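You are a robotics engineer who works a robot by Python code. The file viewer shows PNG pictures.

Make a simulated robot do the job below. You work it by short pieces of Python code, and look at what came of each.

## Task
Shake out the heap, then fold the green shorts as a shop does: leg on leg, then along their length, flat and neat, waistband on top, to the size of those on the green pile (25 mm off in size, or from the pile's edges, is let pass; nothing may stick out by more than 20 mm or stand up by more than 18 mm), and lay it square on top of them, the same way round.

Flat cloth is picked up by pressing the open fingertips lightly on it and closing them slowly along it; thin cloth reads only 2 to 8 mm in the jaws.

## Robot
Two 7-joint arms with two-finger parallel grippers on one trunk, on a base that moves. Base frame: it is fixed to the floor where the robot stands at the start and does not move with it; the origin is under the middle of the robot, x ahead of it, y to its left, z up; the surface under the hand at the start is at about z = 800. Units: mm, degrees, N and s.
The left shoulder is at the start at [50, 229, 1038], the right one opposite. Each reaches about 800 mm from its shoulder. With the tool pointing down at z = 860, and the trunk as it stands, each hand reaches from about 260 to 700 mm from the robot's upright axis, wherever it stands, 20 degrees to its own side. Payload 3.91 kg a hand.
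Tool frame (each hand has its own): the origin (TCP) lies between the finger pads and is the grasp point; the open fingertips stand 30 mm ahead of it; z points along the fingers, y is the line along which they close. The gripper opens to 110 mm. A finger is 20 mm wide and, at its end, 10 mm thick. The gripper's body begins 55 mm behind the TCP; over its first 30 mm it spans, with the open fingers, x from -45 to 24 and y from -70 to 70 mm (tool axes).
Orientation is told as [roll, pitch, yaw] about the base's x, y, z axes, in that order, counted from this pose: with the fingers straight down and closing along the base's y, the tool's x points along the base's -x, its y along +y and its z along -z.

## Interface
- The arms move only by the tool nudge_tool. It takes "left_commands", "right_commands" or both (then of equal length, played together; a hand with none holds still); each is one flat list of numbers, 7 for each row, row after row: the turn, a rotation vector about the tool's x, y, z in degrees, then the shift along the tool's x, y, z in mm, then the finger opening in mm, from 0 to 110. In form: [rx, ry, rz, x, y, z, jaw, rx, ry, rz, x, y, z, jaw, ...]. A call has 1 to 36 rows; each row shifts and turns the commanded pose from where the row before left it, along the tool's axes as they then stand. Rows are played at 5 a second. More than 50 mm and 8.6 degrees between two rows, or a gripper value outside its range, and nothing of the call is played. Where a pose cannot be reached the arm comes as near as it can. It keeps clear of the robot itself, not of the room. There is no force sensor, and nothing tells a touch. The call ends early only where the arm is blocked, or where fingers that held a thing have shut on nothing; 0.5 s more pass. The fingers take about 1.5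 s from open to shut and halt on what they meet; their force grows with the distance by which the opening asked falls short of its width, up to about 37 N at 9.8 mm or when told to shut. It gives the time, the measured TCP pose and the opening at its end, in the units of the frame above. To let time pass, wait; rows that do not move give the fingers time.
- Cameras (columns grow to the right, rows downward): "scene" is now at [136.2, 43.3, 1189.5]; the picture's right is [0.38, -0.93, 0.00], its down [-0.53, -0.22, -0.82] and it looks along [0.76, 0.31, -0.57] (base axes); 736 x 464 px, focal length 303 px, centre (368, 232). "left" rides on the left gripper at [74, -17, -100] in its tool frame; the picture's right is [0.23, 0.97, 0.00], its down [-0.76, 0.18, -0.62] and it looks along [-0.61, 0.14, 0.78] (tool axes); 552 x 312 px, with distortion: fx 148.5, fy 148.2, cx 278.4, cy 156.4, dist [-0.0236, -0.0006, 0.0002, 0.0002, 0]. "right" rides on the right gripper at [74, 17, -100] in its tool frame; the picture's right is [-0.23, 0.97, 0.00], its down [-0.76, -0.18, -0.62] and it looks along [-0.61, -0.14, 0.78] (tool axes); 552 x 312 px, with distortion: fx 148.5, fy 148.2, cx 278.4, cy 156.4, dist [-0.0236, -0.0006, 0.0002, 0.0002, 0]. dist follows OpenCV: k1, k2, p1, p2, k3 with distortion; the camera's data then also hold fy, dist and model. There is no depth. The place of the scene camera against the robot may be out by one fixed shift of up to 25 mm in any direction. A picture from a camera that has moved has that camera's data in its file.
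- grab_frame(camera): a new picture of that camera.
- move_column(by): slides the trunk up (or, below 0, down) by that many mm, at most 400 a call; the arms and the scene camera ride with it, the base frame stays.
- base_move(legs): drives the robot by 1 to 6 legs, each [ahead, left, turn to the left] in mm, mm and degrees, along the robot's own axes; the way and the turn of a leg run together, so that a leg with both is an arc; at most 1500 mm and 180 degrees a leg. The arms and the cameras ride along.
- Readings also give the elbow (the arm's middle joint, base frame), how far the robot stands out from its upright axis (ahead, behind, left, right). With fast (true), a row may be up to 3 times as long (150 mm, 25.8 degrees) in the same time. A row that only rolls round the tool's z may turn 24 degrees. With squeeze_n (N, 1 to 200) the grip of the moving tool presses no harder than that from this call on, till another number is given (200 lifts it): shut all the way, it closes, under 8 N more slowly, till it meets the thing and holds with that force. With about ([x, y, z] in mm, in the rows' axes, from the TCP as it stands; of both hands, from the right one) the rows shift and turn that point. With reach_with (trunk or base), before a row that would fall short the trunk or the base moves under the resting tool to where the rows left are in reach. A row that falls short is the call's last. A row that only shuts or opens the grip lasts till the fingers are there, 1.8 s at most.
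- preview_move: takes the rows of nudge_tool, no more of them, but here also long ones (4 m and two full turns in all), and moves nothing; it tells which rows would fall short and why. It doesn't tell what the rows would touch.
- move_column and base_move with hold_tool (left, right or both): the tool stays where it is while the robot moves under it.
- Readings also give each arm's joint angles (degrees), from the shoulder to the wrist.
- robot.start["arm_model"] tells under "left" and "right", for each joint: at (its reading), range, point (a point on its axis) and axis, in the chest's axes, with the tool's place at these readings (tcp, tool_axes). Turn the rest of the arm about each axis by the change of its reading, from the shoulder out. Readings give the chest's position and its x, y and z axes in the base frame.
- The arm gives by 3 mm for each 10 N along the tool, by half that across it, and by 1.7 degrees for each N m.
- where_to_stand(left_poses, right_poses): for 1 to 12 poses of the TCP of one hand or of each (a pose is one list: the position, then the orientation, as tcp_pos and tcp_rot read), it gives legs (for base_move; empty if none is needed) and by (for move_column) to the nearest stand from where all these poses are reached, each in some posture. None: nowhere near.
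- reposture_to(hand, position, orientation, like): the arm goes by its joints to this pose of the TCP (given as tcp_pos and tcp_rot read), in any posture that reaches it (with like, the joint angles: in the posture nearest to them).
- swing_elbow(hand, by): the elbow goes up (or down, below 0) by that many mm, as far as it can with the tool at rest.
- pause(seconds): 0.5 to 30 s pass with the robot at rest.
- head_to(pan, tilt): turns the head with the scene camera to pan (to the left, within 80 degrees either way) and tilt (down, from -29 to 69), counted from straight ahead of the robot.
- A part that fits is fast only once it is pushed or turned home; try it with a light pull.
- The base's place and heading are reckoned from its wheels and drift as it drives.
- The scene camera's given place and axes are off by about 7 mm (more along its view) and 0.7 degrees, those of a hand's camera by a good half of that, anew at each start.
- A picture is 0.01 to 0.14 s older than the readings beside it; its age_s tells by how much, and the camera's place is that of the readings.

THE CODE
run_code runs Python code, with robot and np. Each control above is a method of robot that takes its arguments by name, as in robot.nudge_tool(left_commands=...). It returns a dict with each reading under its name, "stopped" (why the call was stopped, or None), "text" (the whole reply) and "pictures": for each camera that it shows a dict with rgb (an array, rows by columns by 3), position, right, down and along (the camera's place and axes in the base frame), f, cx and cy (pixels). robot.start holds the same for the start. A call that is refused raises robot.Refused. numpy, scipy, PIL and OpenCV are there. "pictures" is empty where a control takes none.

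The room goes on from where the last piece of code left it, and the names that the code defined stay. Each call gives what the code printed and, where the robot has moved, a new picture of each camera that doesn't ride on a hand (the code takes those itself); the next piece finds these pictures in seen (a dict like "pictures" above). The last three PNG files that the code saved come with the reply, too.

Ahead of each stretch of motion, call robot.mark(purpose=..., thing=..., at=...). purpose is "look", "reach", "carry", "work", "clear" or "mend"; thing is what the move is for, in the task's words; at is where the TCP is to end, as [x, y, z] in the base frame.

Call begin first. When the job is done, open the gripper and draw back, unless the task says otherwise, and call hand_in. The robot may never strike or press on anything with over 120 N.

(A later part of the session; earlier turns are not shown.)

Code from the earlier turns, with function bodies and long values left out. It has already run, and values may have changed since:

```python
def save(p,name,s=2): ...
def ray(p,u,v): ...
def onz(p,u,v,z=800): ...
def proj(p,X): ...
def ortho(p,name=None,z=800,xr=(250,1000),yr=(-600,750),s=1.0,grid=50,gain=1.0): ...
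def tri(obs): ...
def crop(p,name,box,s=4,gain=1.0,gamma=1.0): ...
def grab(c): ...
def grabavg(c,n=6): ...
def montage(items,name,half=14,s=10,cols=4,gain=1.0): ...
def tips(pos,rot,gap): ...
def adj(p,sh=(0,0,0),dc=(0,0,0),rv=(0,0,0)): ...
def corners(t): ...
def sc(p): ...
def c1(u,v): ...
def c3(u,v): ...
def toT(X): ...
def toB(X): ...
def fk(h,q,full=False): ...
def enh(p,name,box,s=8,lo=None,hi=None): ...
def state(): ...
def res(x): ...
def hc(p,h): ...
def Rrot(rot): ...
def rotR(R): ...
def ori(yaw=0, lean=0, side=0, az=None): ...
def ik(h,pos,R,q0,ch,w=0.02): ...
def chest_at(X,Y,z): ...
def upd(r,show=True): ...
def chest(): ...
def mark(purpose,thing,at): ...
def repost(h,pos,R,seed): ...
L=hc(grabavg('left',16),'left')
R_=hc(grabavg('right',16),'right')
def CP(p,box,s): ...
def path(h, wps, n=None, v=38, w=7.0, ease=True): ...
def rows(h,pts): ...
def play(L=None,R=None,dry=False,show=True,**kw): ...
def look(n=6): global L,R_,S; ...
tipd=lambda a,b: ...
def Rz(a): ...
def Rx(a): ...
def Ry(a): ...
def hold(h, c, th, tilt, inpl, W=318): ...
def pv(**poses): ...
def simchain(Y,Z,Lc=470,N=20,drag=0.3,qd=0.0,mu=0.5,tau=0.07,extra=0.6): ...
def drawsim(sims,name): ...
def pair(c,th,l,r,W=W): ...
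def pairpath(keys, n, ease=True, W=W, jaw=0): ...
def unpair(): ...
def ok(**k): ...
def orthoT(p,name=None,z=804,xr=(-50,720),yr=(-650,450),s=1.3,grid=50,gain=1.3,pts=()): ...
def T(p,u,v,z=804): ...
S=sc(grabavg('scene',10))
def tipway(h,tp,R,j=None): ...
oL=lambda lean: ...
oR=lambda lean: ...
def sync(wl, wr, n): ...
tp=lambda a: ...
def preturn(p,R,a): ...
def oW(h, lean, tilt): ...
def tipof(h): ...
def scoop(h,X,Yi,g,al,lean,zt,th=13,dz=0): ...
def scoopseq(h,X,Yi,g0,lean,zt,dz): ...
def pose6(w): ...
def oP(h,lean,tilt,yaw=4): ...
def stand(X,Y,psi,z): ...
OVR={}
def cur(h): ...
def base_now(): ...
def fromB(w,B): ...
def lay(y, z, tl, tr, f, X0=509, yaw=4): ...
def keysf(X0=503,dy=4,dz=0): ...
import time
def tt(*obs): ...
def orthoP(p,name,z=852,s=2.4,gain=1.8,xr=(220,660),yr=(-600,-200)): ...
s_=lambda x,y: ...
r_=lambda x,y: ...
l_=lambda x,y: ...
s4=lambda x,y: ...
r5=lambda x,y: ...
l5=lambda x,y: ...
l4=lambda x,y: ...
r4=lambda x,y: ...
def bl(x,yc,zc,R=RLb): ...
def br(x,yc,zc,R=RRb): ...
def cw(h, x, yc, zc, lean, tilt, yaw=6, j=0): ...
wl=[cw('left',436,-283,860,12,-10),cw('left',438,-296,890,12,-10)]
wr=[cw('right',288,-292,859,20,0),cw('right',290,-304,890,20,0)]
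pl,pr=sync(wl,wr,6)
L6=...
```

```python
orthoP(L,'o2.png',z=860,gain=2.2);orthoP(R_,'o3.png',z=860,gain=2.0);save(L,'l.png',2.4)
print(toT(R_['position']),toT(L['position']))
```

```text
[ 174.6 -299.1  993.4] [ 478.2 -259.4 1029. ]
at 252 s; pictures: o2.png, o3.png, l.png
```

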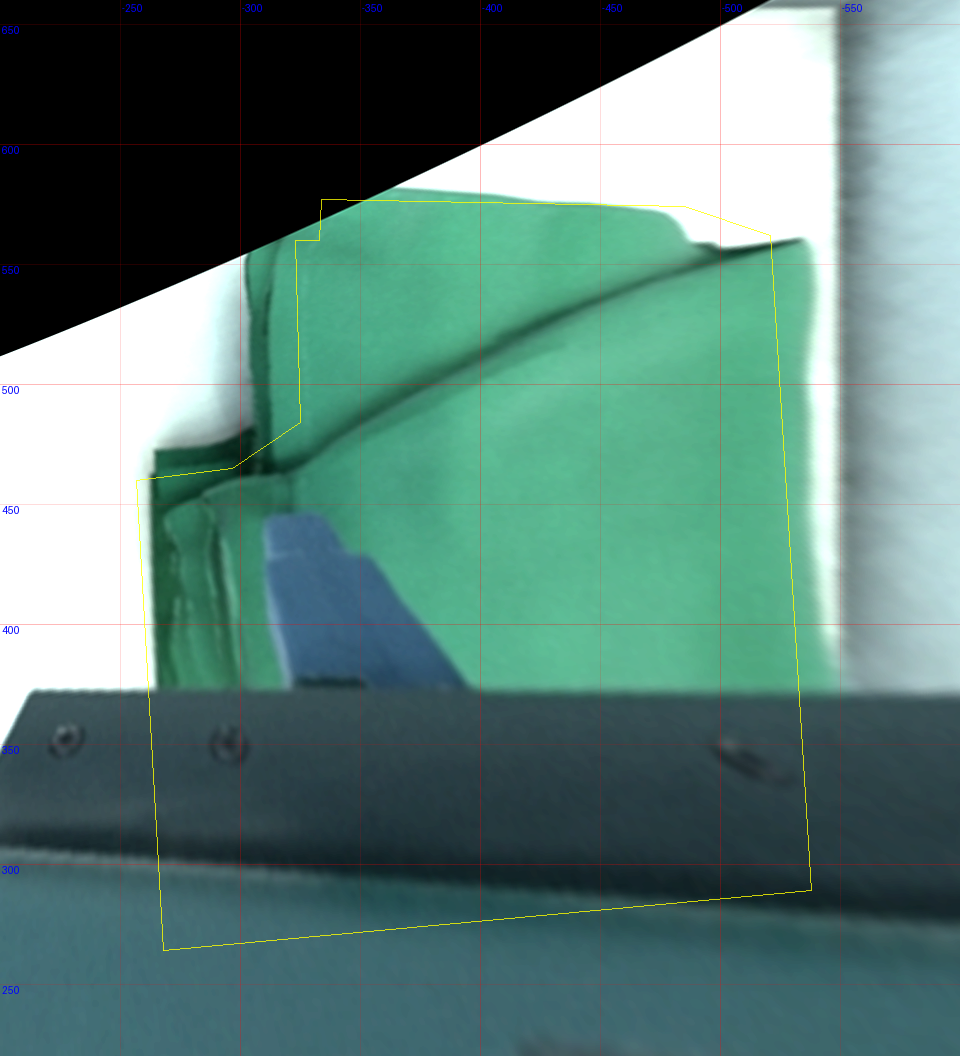

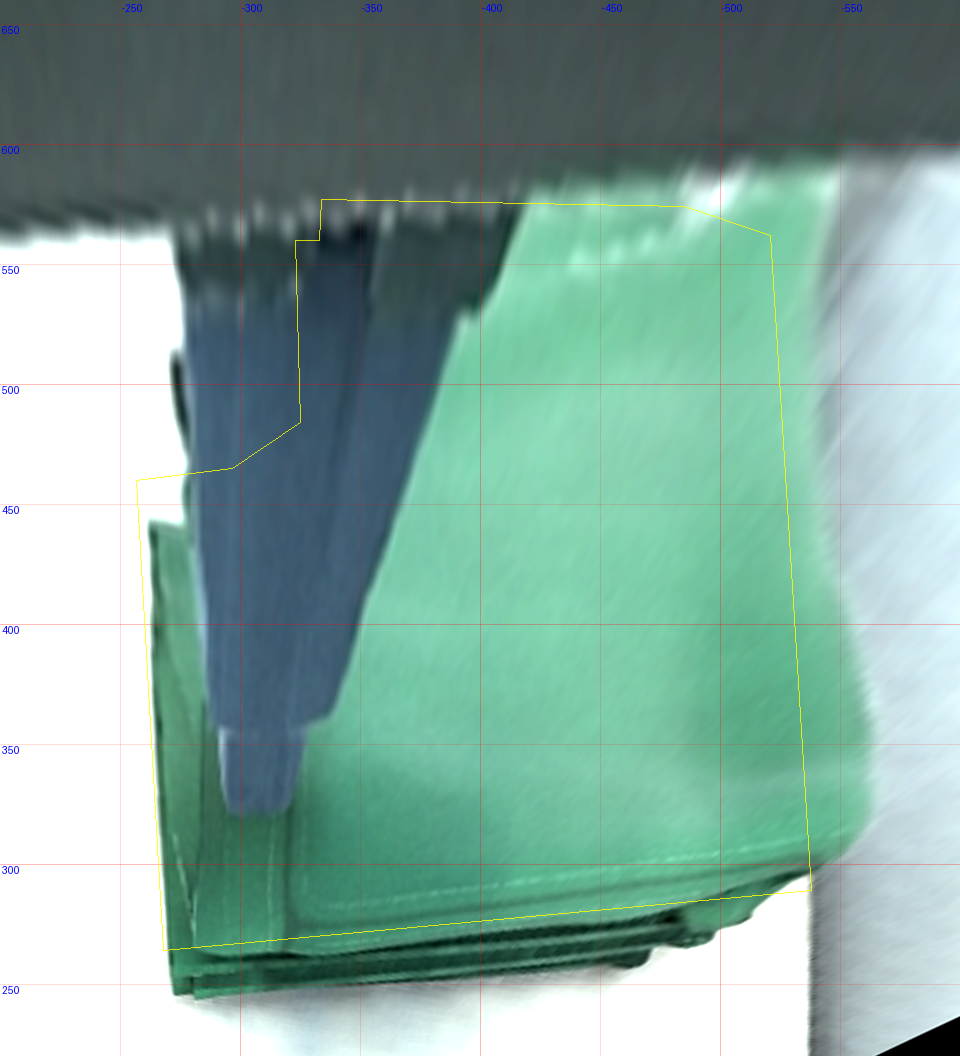

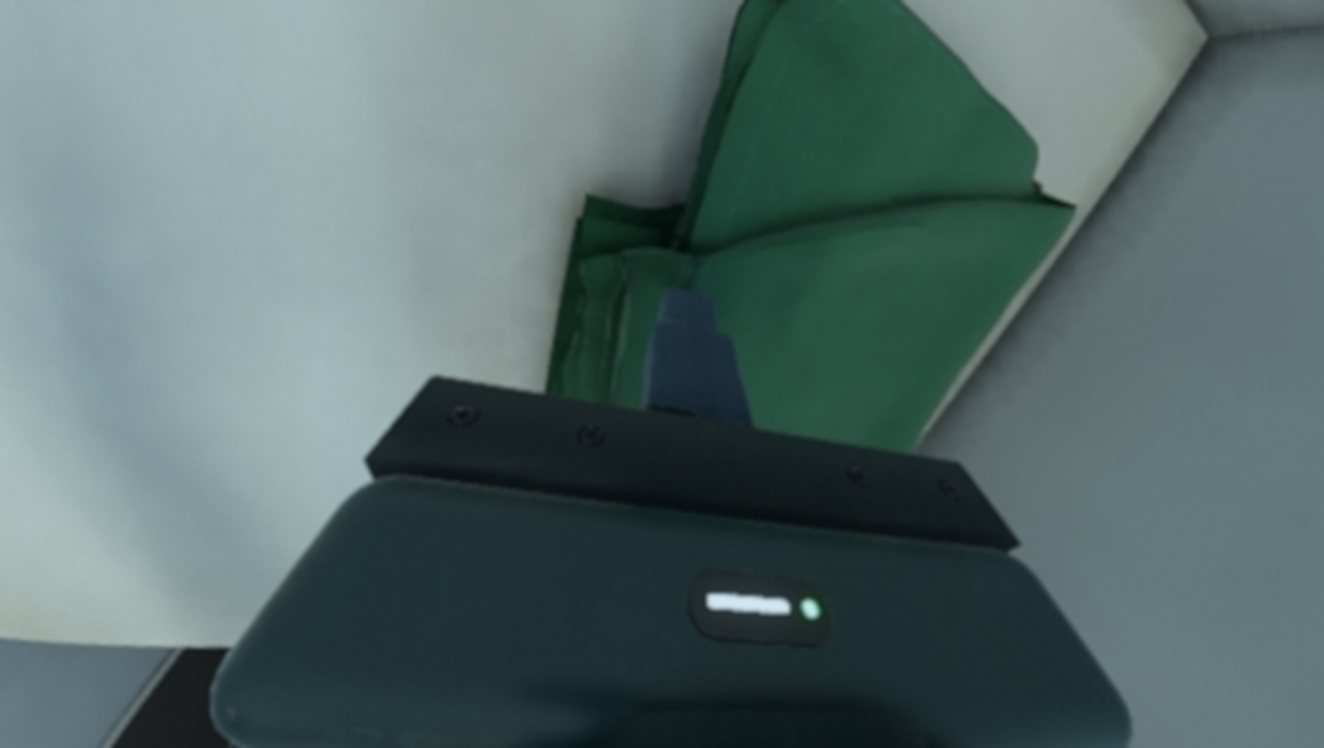

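```python
wl=[cw('left',495,-310,905,15,-10),cw('left',565,-335,900,20,-10)]
wr=[cw('right',305,-410,902,16,0),cw('right',322,-516,893,12,0)]
pl,pr=sync(wl,wr,10)
if ok(L=pl,R=pr):
    mark('reach','fold and hem of the green shorts',wr[-1][0])
    play(L=pl,R=pr)
    look(6)
    enh(S,'c1.png',(225,160,415,330),s=6);save(L,'l.png',2.4);orthoP(L,'o2.png',z=856,gain=2.2)
    S7,L7,R7=S,L,R_
    print(toT(R_['position']),toT(L['position']))
```

```text
left T [ 555.  -339.3  929.9] z [0.36, -0.12, -0.93] y [0.11, -0.98, 0.17] gap 0.0 q [81, 38, -87, 54, 72, -67, -114] elb [ 297.  -86. 1136.]
right T [ 316.4 -516.7  927.8] z [0.21, 0.02, -0.98] y [-0.11, 0.99, 0.0] gap 0.0 q [77, -8, -74, 43, 67, -80, 4] elb [ -22. -559. 1109.]
t 254.9 chest [-191.7 -213.  1173.5] head [12.0, 41.9] out [700.0, 300.0, 460.0, 300.0]
[ 220.9 -511.1 1009.9] [ 585.2 -299.7 1045.8]
at 255 s; pictures: scene, c1.png, l.png, o2.png
```

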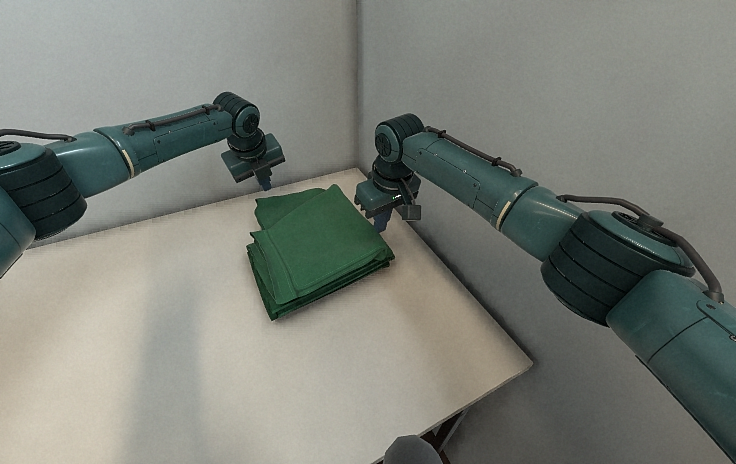

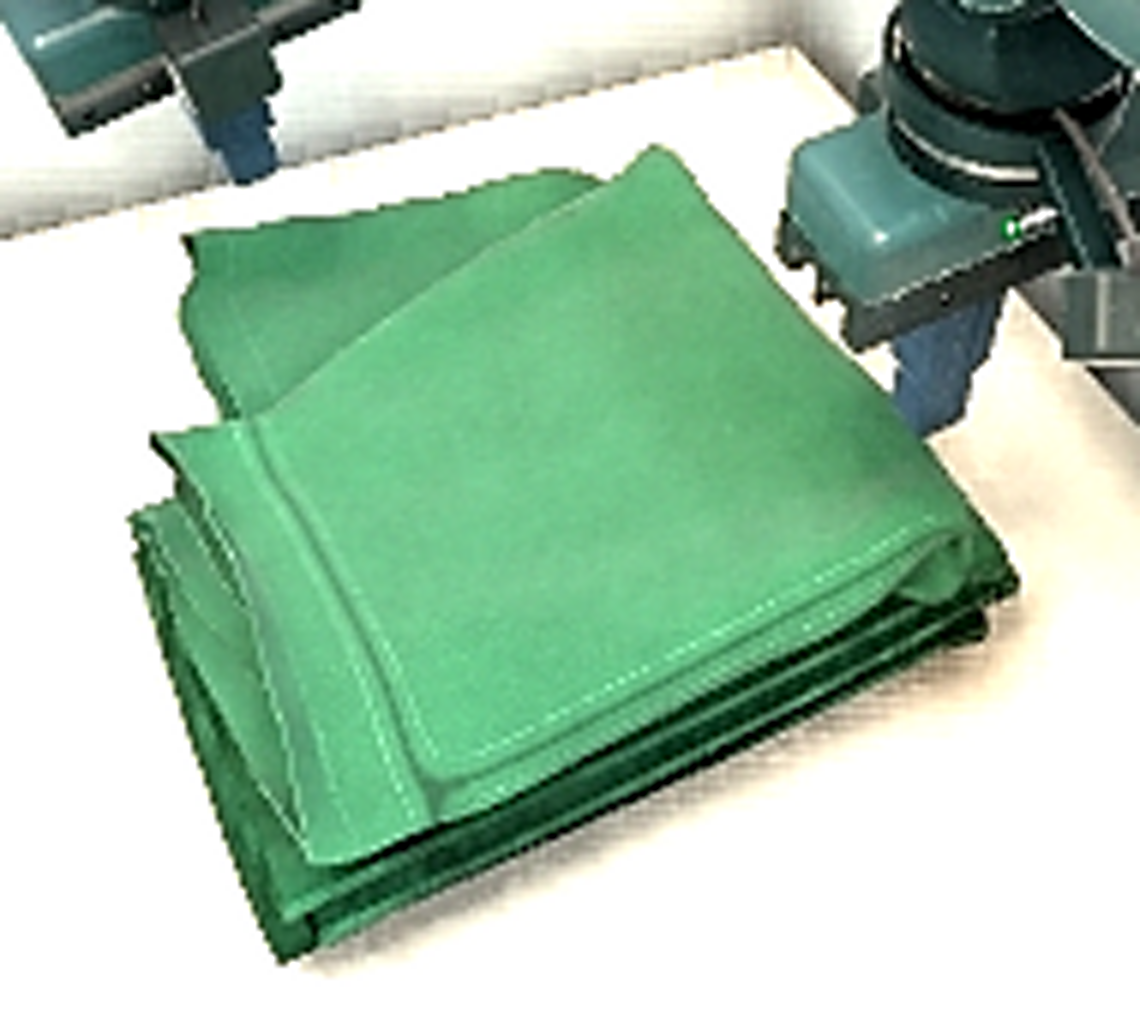

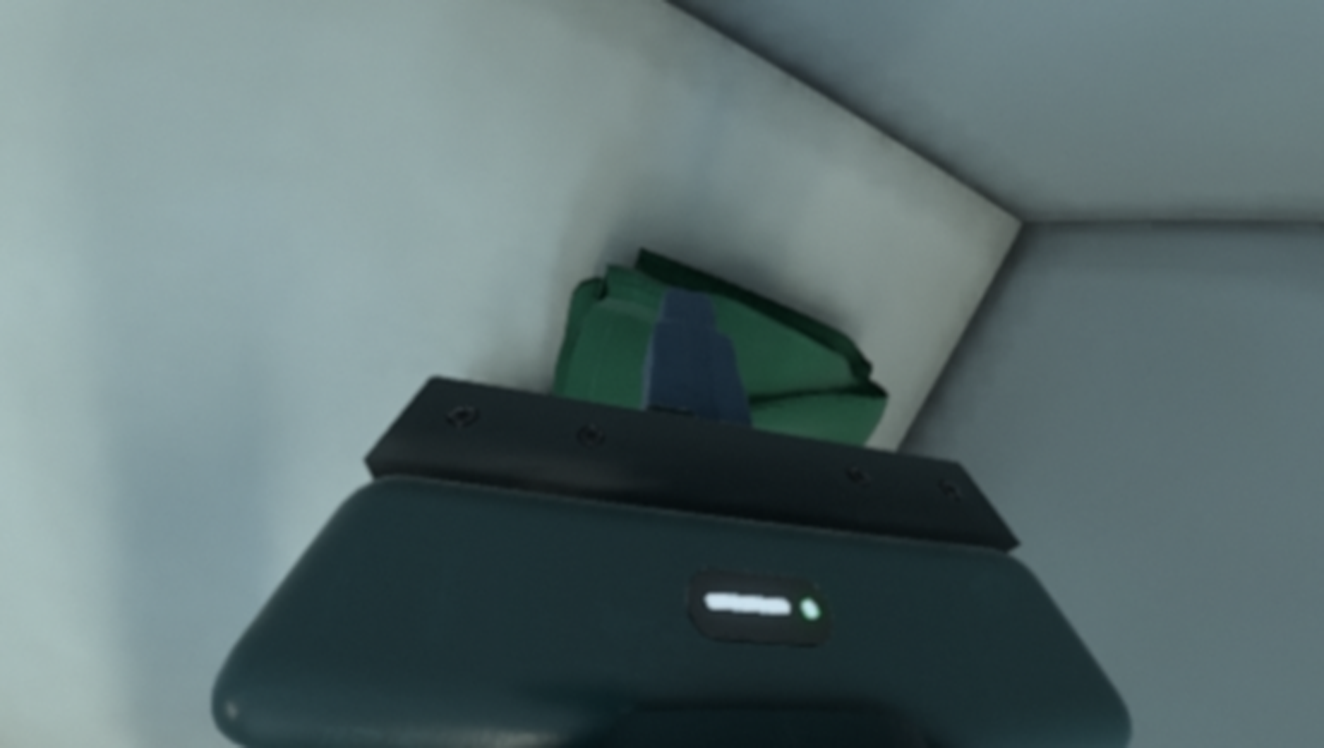

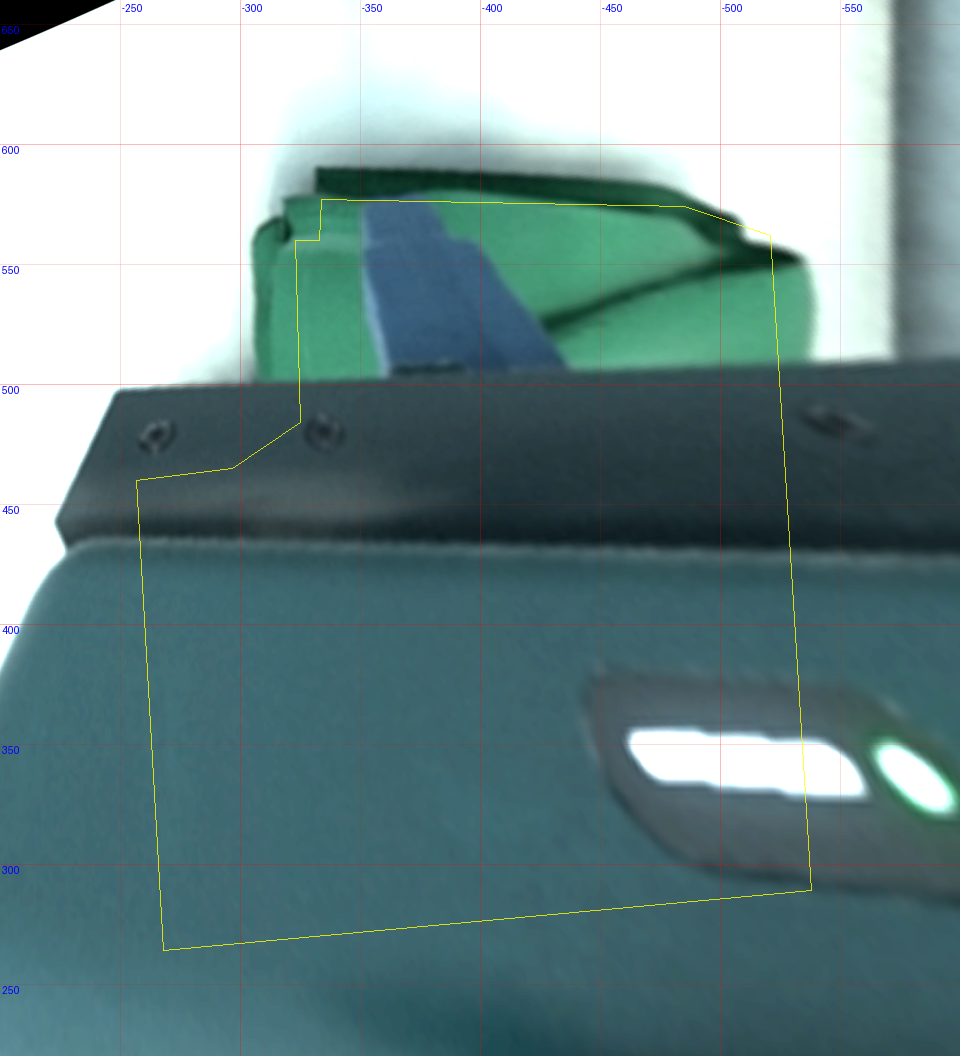

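```python
s7=lambda x,y:(S7,225+x/6-0.5,160+y/6-0.5)
l6=lambda x,y:(L6,160+x/5-0.5,y/5-0.5)
l6b=lambda x,y:(L6,x/2.4-0.5,y/2.4-0.5)
l7=lambda x,y:(L7,x/2.4-0.5,y/2.4-0.5)
print('wb upper far corner',tt(s7(152,437),l6(497,528)))
print('wb lower far corner',tt(s7(140,520),l6(412,548)))
print('far seam',tt(s7(250,420),l6(650,535)))
print('far fold corner',tt(s7(655,146),l6b(1074,207)),tt(s7(655,146),l7(886,396)),tt(l6b(1074,207),l7(886,396)))
print('hem corner',tt(s7(183,237),l7(607,266)))
orthoP(S,'o1.png',z=862);save(R_,'r.png',2.4)
enh(R_,'c2.png',(230,60,552,200),s=4.4)
```

```text
wb upper far corner (array([ 456., -281.,  873.]), array([2., 2.]))
wb lower far corner (array([ 442., -267.,  848.]), array([1.5, 1.5]))
far seam (array([ 462., -315.,  862.]), array([2.7, 2.7]))
far fold corner (array([ 553., -511.,  871.]), array([2.3, 2.3])) (array([ 554., -512.,  870.]), array([2.3, 2.3])) (array([ 555., -514.,  871.]), array([0.1, 0.1]))
hem corner (array([ 577., -315.,  869.]), array([1.4, 1.4]))
at 255 s; pictures: o1.png, r.png, c2.png
```

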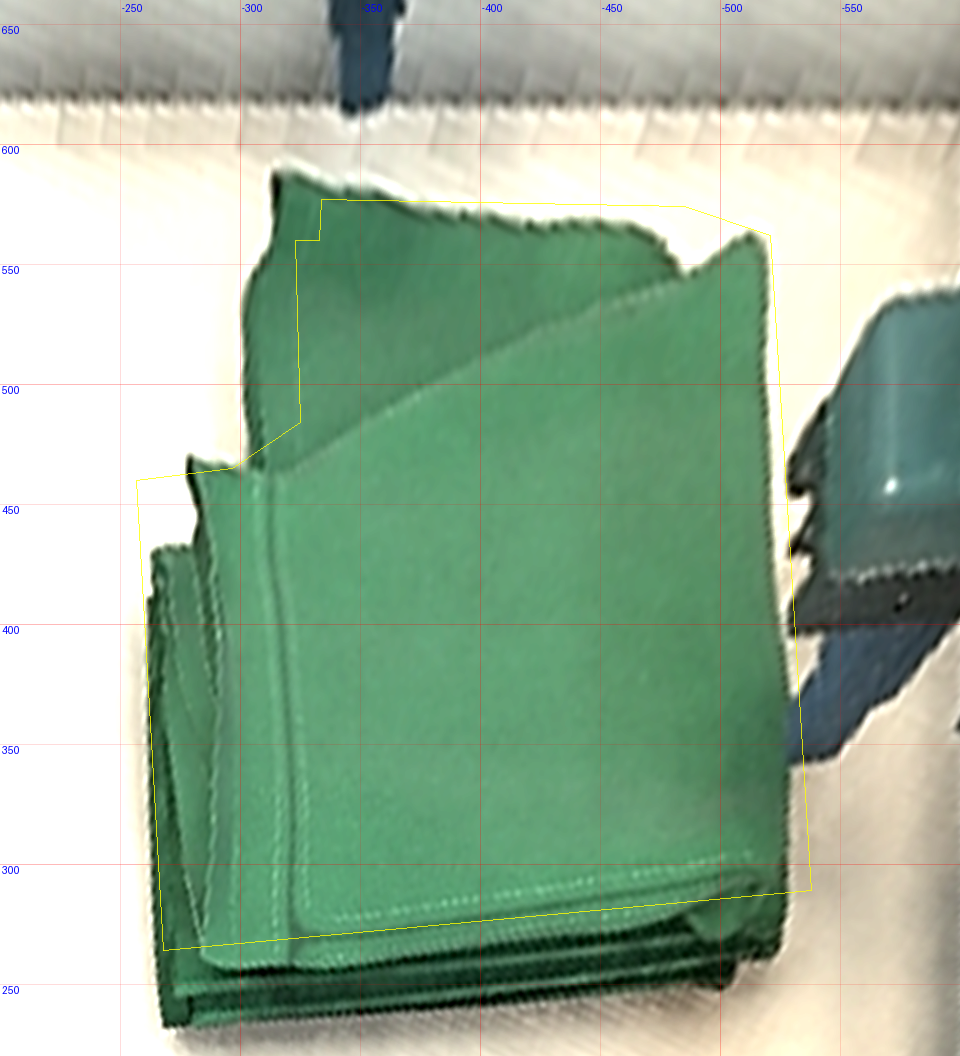

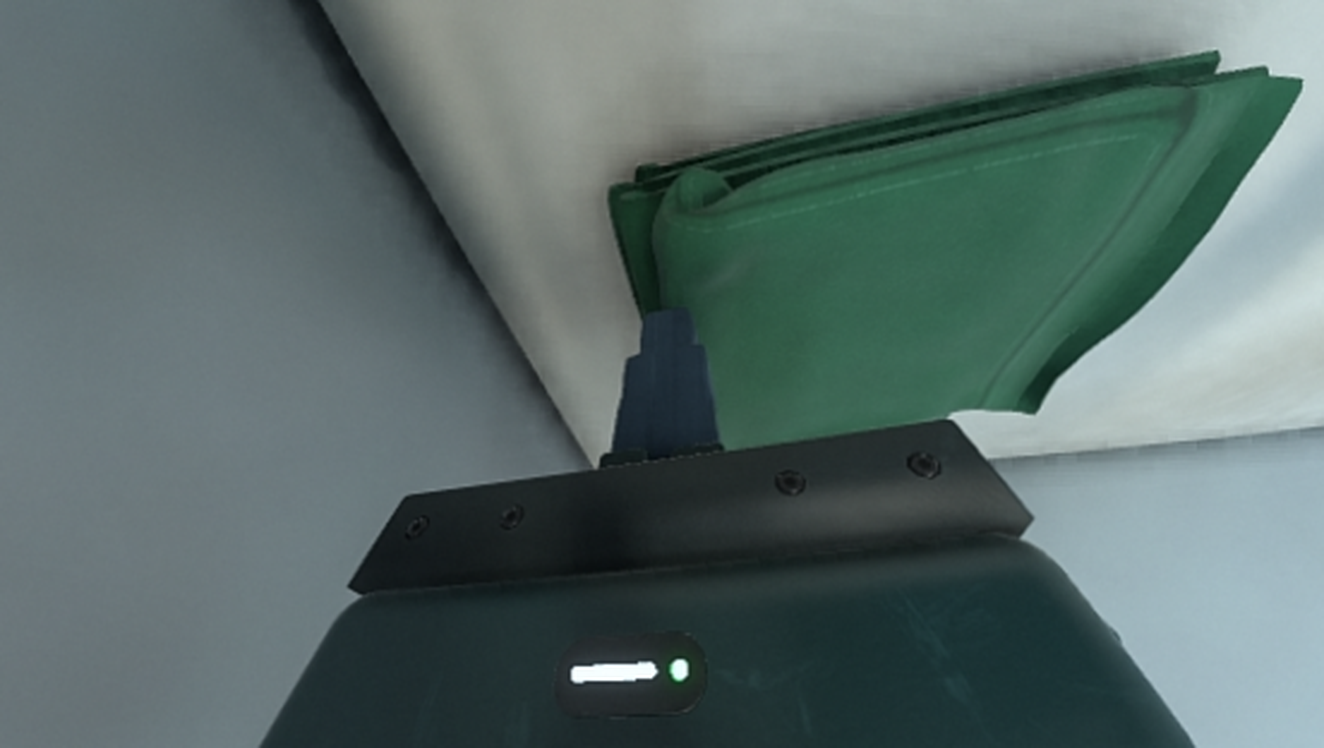

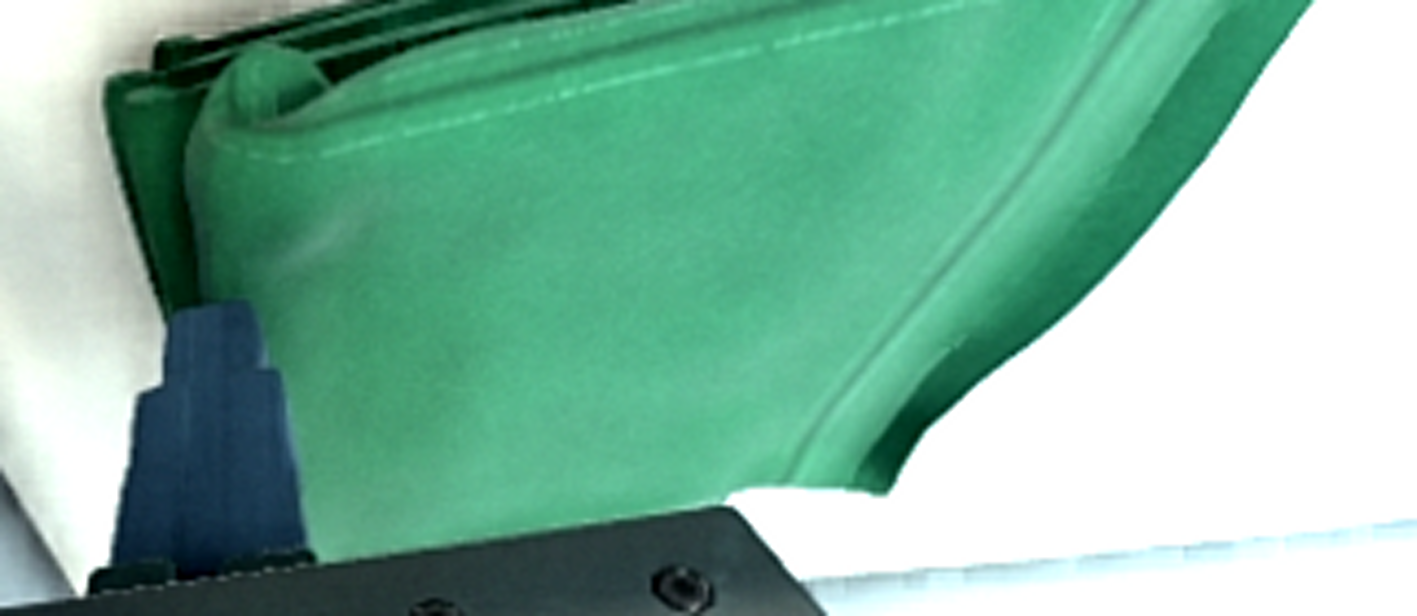

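```python
wl=[cw('left',560,-322,874,20,-8),cw('left',570,-320,861,18,-6),cw('left',574,-319,851,16,-5)]
wr=[cw('right',316,-508,881,10,0),cw('right',315,-506,868,8,0),cw('right',315,-506,857,8,0)]
pl,pr=sync(wl,wr,8)
if ok(L=pl,R=pr):
    mark('work','fold and hem of the green shorts',wr[-1][0])
    play(L=pl,R=pr)
    OVR['left']=pl[-1][:2];OVR['right']=pr[-1][:2]
    print('cmd',pl[-1][0],pr[-1][0])
    look(6)
    enh(S,'c1.png',(225,160,415,330),s=6);enh(L,'c3.png',(190,60,400,200),s=5);enh(R_,'c2.png',(200,50,480,200),s=4.4)
```

```text
left T [ 564.5 -326.2  882.5] z [0.29, -0.06, -0.96] y [0.1, -0.99, 0.09] gap 0.0 q [78, 31, -86, 38, 75, -67, -125] elb [ 290. -119. 1116.]
right T [ 310.8 -507.3  891.8] z [0.14, 0.01, -0.99] y [-0.1, 0.99, -0.0] gap 0.0 q [74, -13, -75, 35, 66, -80, 2] elb [ -14. -534. 1099.]
t 257.2 chest [-192.5 -212.8 1173.5] head [12.0, 41.9] out [710.0, 300.0, 450.0, 300.0]
cmd [ 565.5 -326.4  880.4] [ 310.8 -506.4  890.6]
at 257 s; pictures: scene, c1.png, c3.png, c2.png
```

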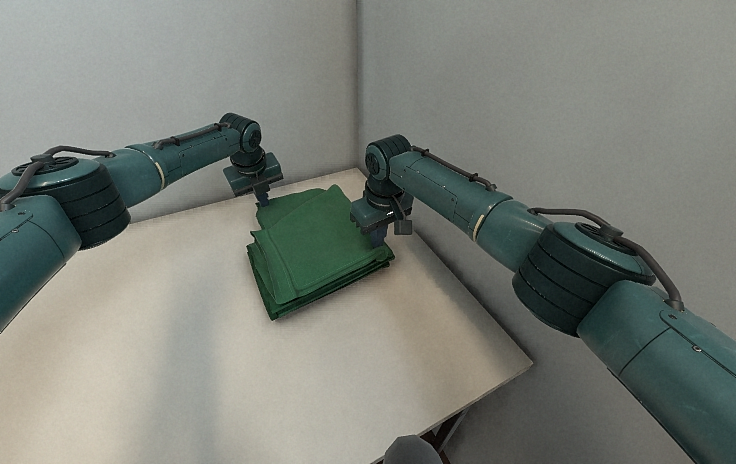

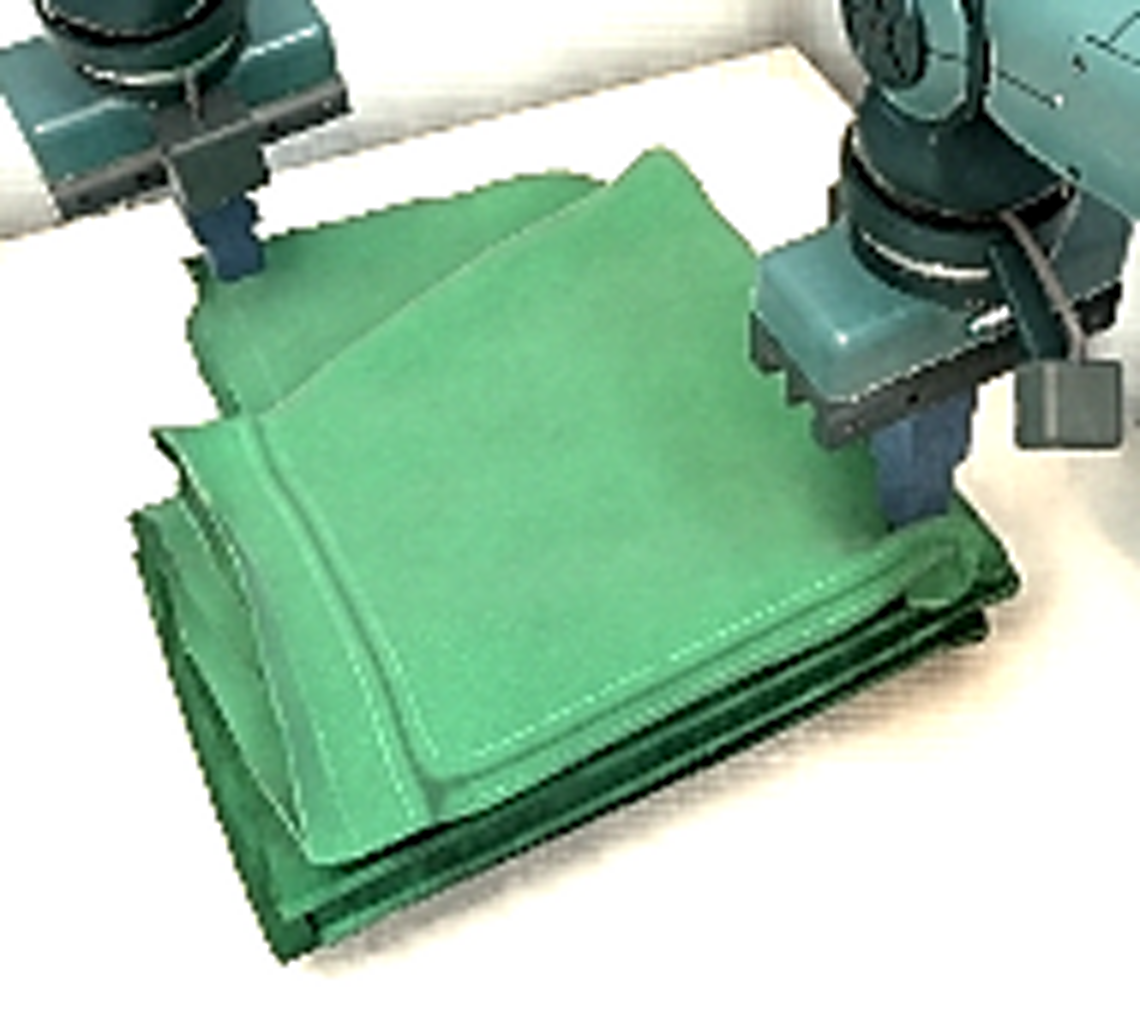

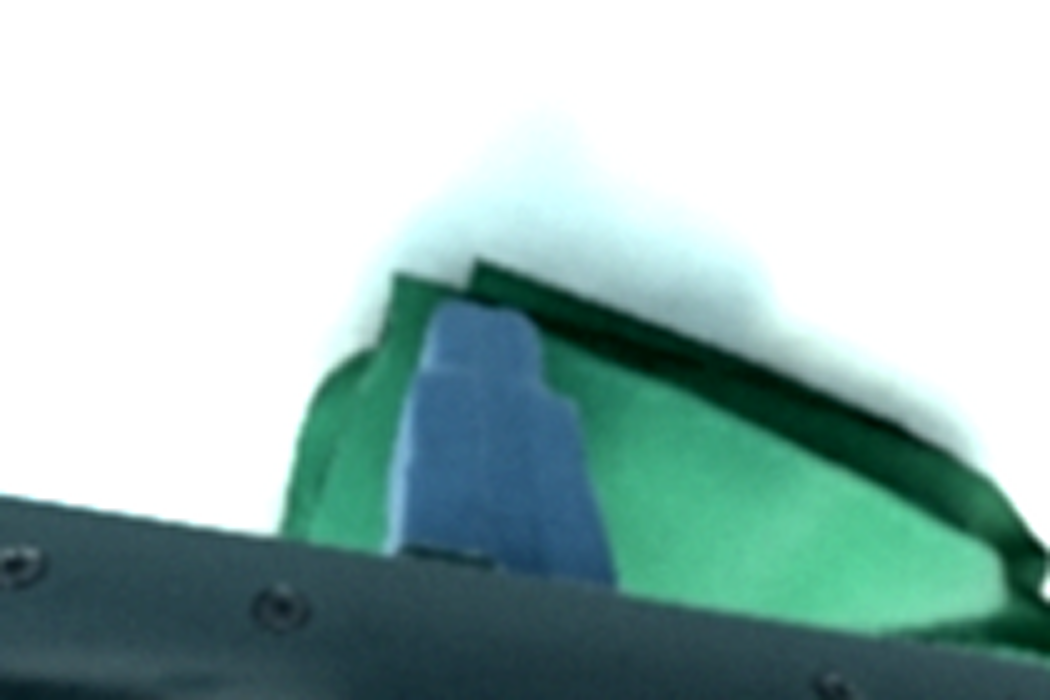

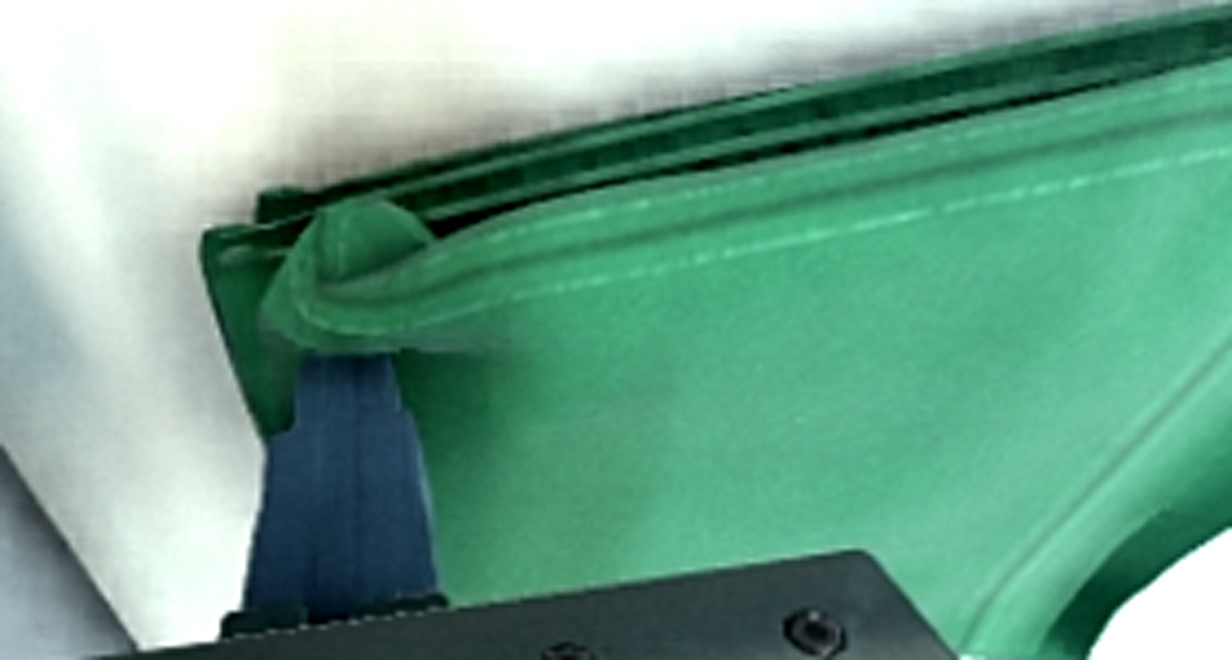

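```python
wl=[cw('left',572,-319,876,16,-5),cw('left',510,-310,893,14,-10),cw('left',450,-302,884,10,-16)]
wr=[cw('right',315,-506,878,8,0),cw('right',308,-506,890,8,0),cw('right',295,-507,890,8,0)]
pl,pr=sync(wl,wr,9)
if ok(L=pl,R=pr):
    mark('reach','fold and waistband of the green shorts',wl[-1][0])
    play(L=pl,R=pr);OVR.clear()
    look(6)
    enh(S,'c1.png',(225,160,415,330),s=6);enh(L,'c3.png',(160,0,430,190),s=4.5);enh(R_,'c2.png',(200,50,480,200),s=4.4)
    S8,L8,R8=S,L,R_
```

```text
left T [ 443.4 -303.1  913.7] z [0.21, -0.25, -0.95] y [0.1, -0.96, 0.28] gap 0.0 q [75, 57, -84, 89, 75, -66, -100] elb [ 285.   19. 1128.]
right T [ 291.1 -507.2  923.4] z [0.13, 0.01, -0.99] y [-0.1, 0.99, -0.0] gap 0.0 q [76, -6, -76, 50, 69, -85, 9] elb [ -29. -571. 1106.]
t 259.3 chest [-191.6 -212.7 1173.1] head [12.0, 41.9] out [620.0, 300.0, 540.0, 300.0]
at 259 s; pictures: scene, c1.png, c3.png, c2.png
```

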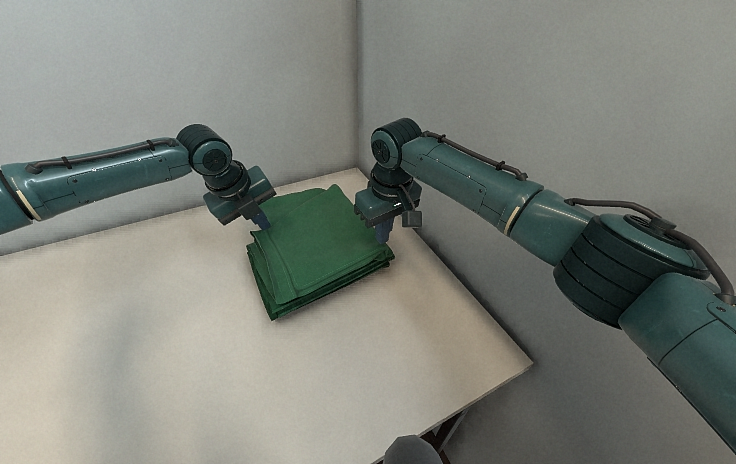

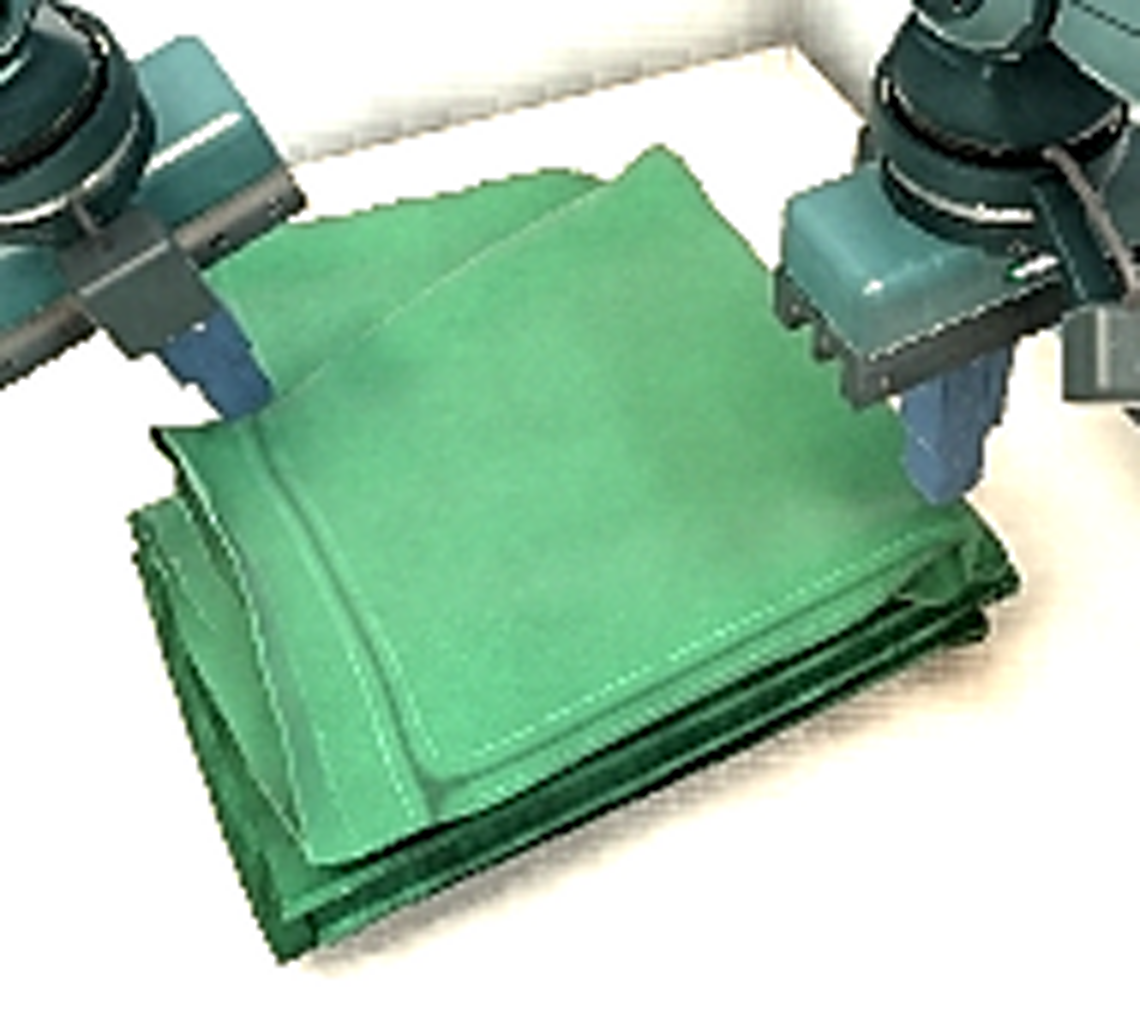

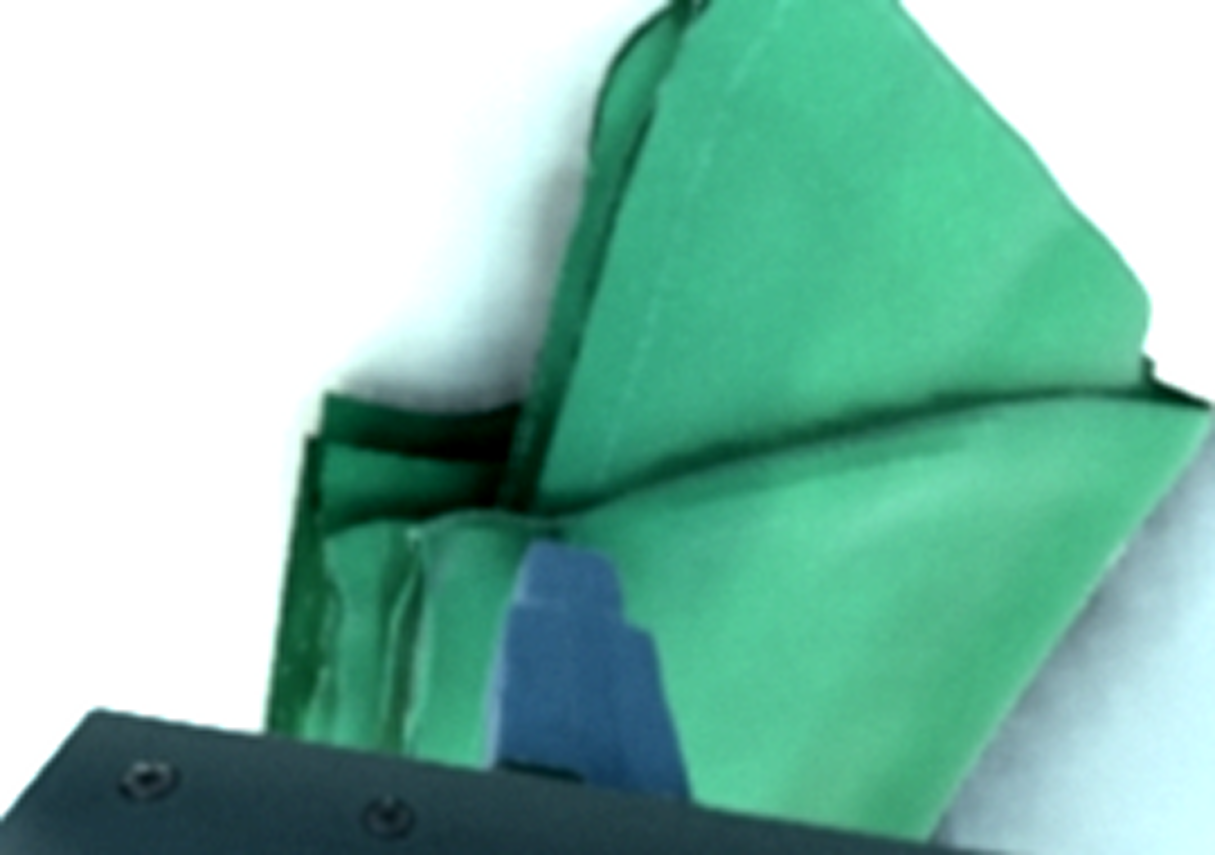

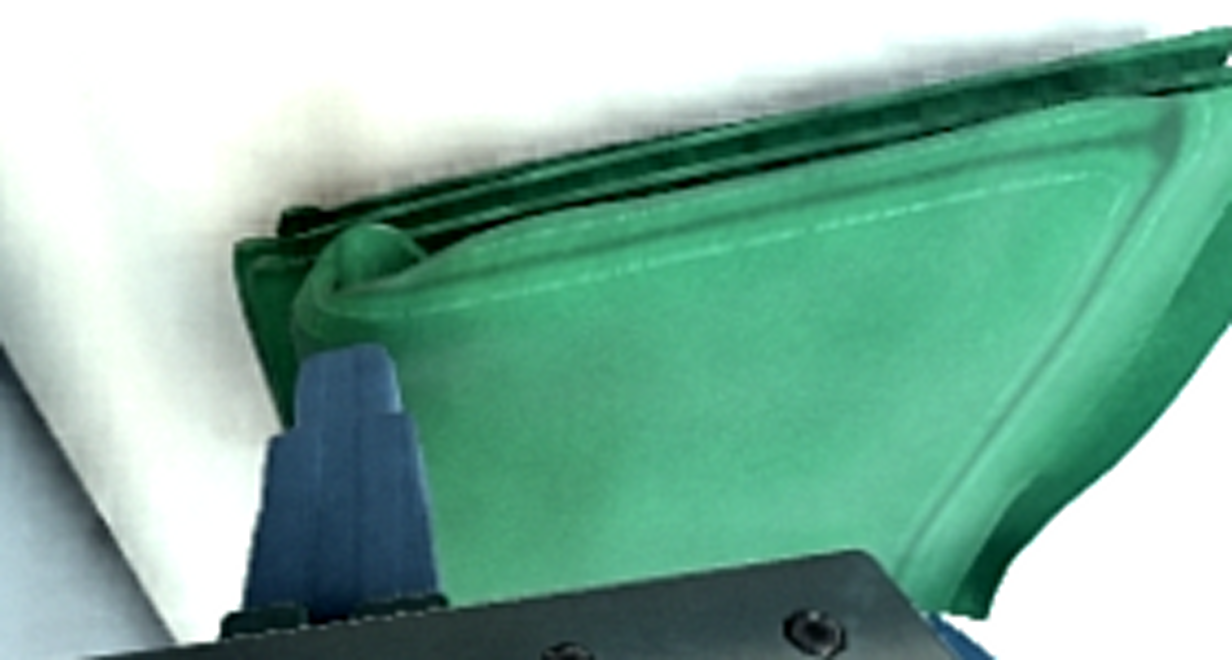

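```python
wl=[cw('left',449,-291,870,10,-14),cw('left',448,-280,859,8,-8),cw('left',448,-275,850,8,-4)]
wr=[cw('right',296,-506,878,8,0),cw('right',296,-506,866,8,0),cw('right',296,-506,856,8,0)]
pl,pr=sync(wl,wr,8)
if ok(L=pl,R=pr):
    mark('work','fold and waistband of the green shorts',wr[-1][0])
    play(L=pl,R=pr)
    OVR['left']=pl[-1][:2];OVR['right']=pr[-1][:2]
    print('cmd',pl[-1][0],pr[-1][0])
    look(6)
    enh(S,'c1.png',(225,160,415,330),s=6);enh(L,'c3.png',(160,0,430,190),s=4.5);enh(R_,'c2.png',(200,50,480,200),s=4.4)
```

```text
left T [ 443.6 -284.6  884. ] z [0.14, -0.06, -0.99] y [0.1, -0.99, 0.08] gap 0.0 q [75, 52, -86, 82, 76, -74, -104] elb [ 290.   -5. 1122.]
right T [ 291.4 -506.4  891.5] z [0.13, 0.01, -0.99] y [-0.1, 0.99, 0.0] gap 0.0 q [73, -7, -77, 47, 67, -82, 8] elb [ -29. -563. 1090.]
t 261.4 chest [-192.7 -212.8 1173.4] head [12.0, 41.9] out [610.0, 300.0, 520.0, 300.0]
cmd [ 443.6 -282.4  878.7] [ 291.8 -506.4  889.6]
at 261 s; pictures: scene, c1.png, c3.png, c2.png
```

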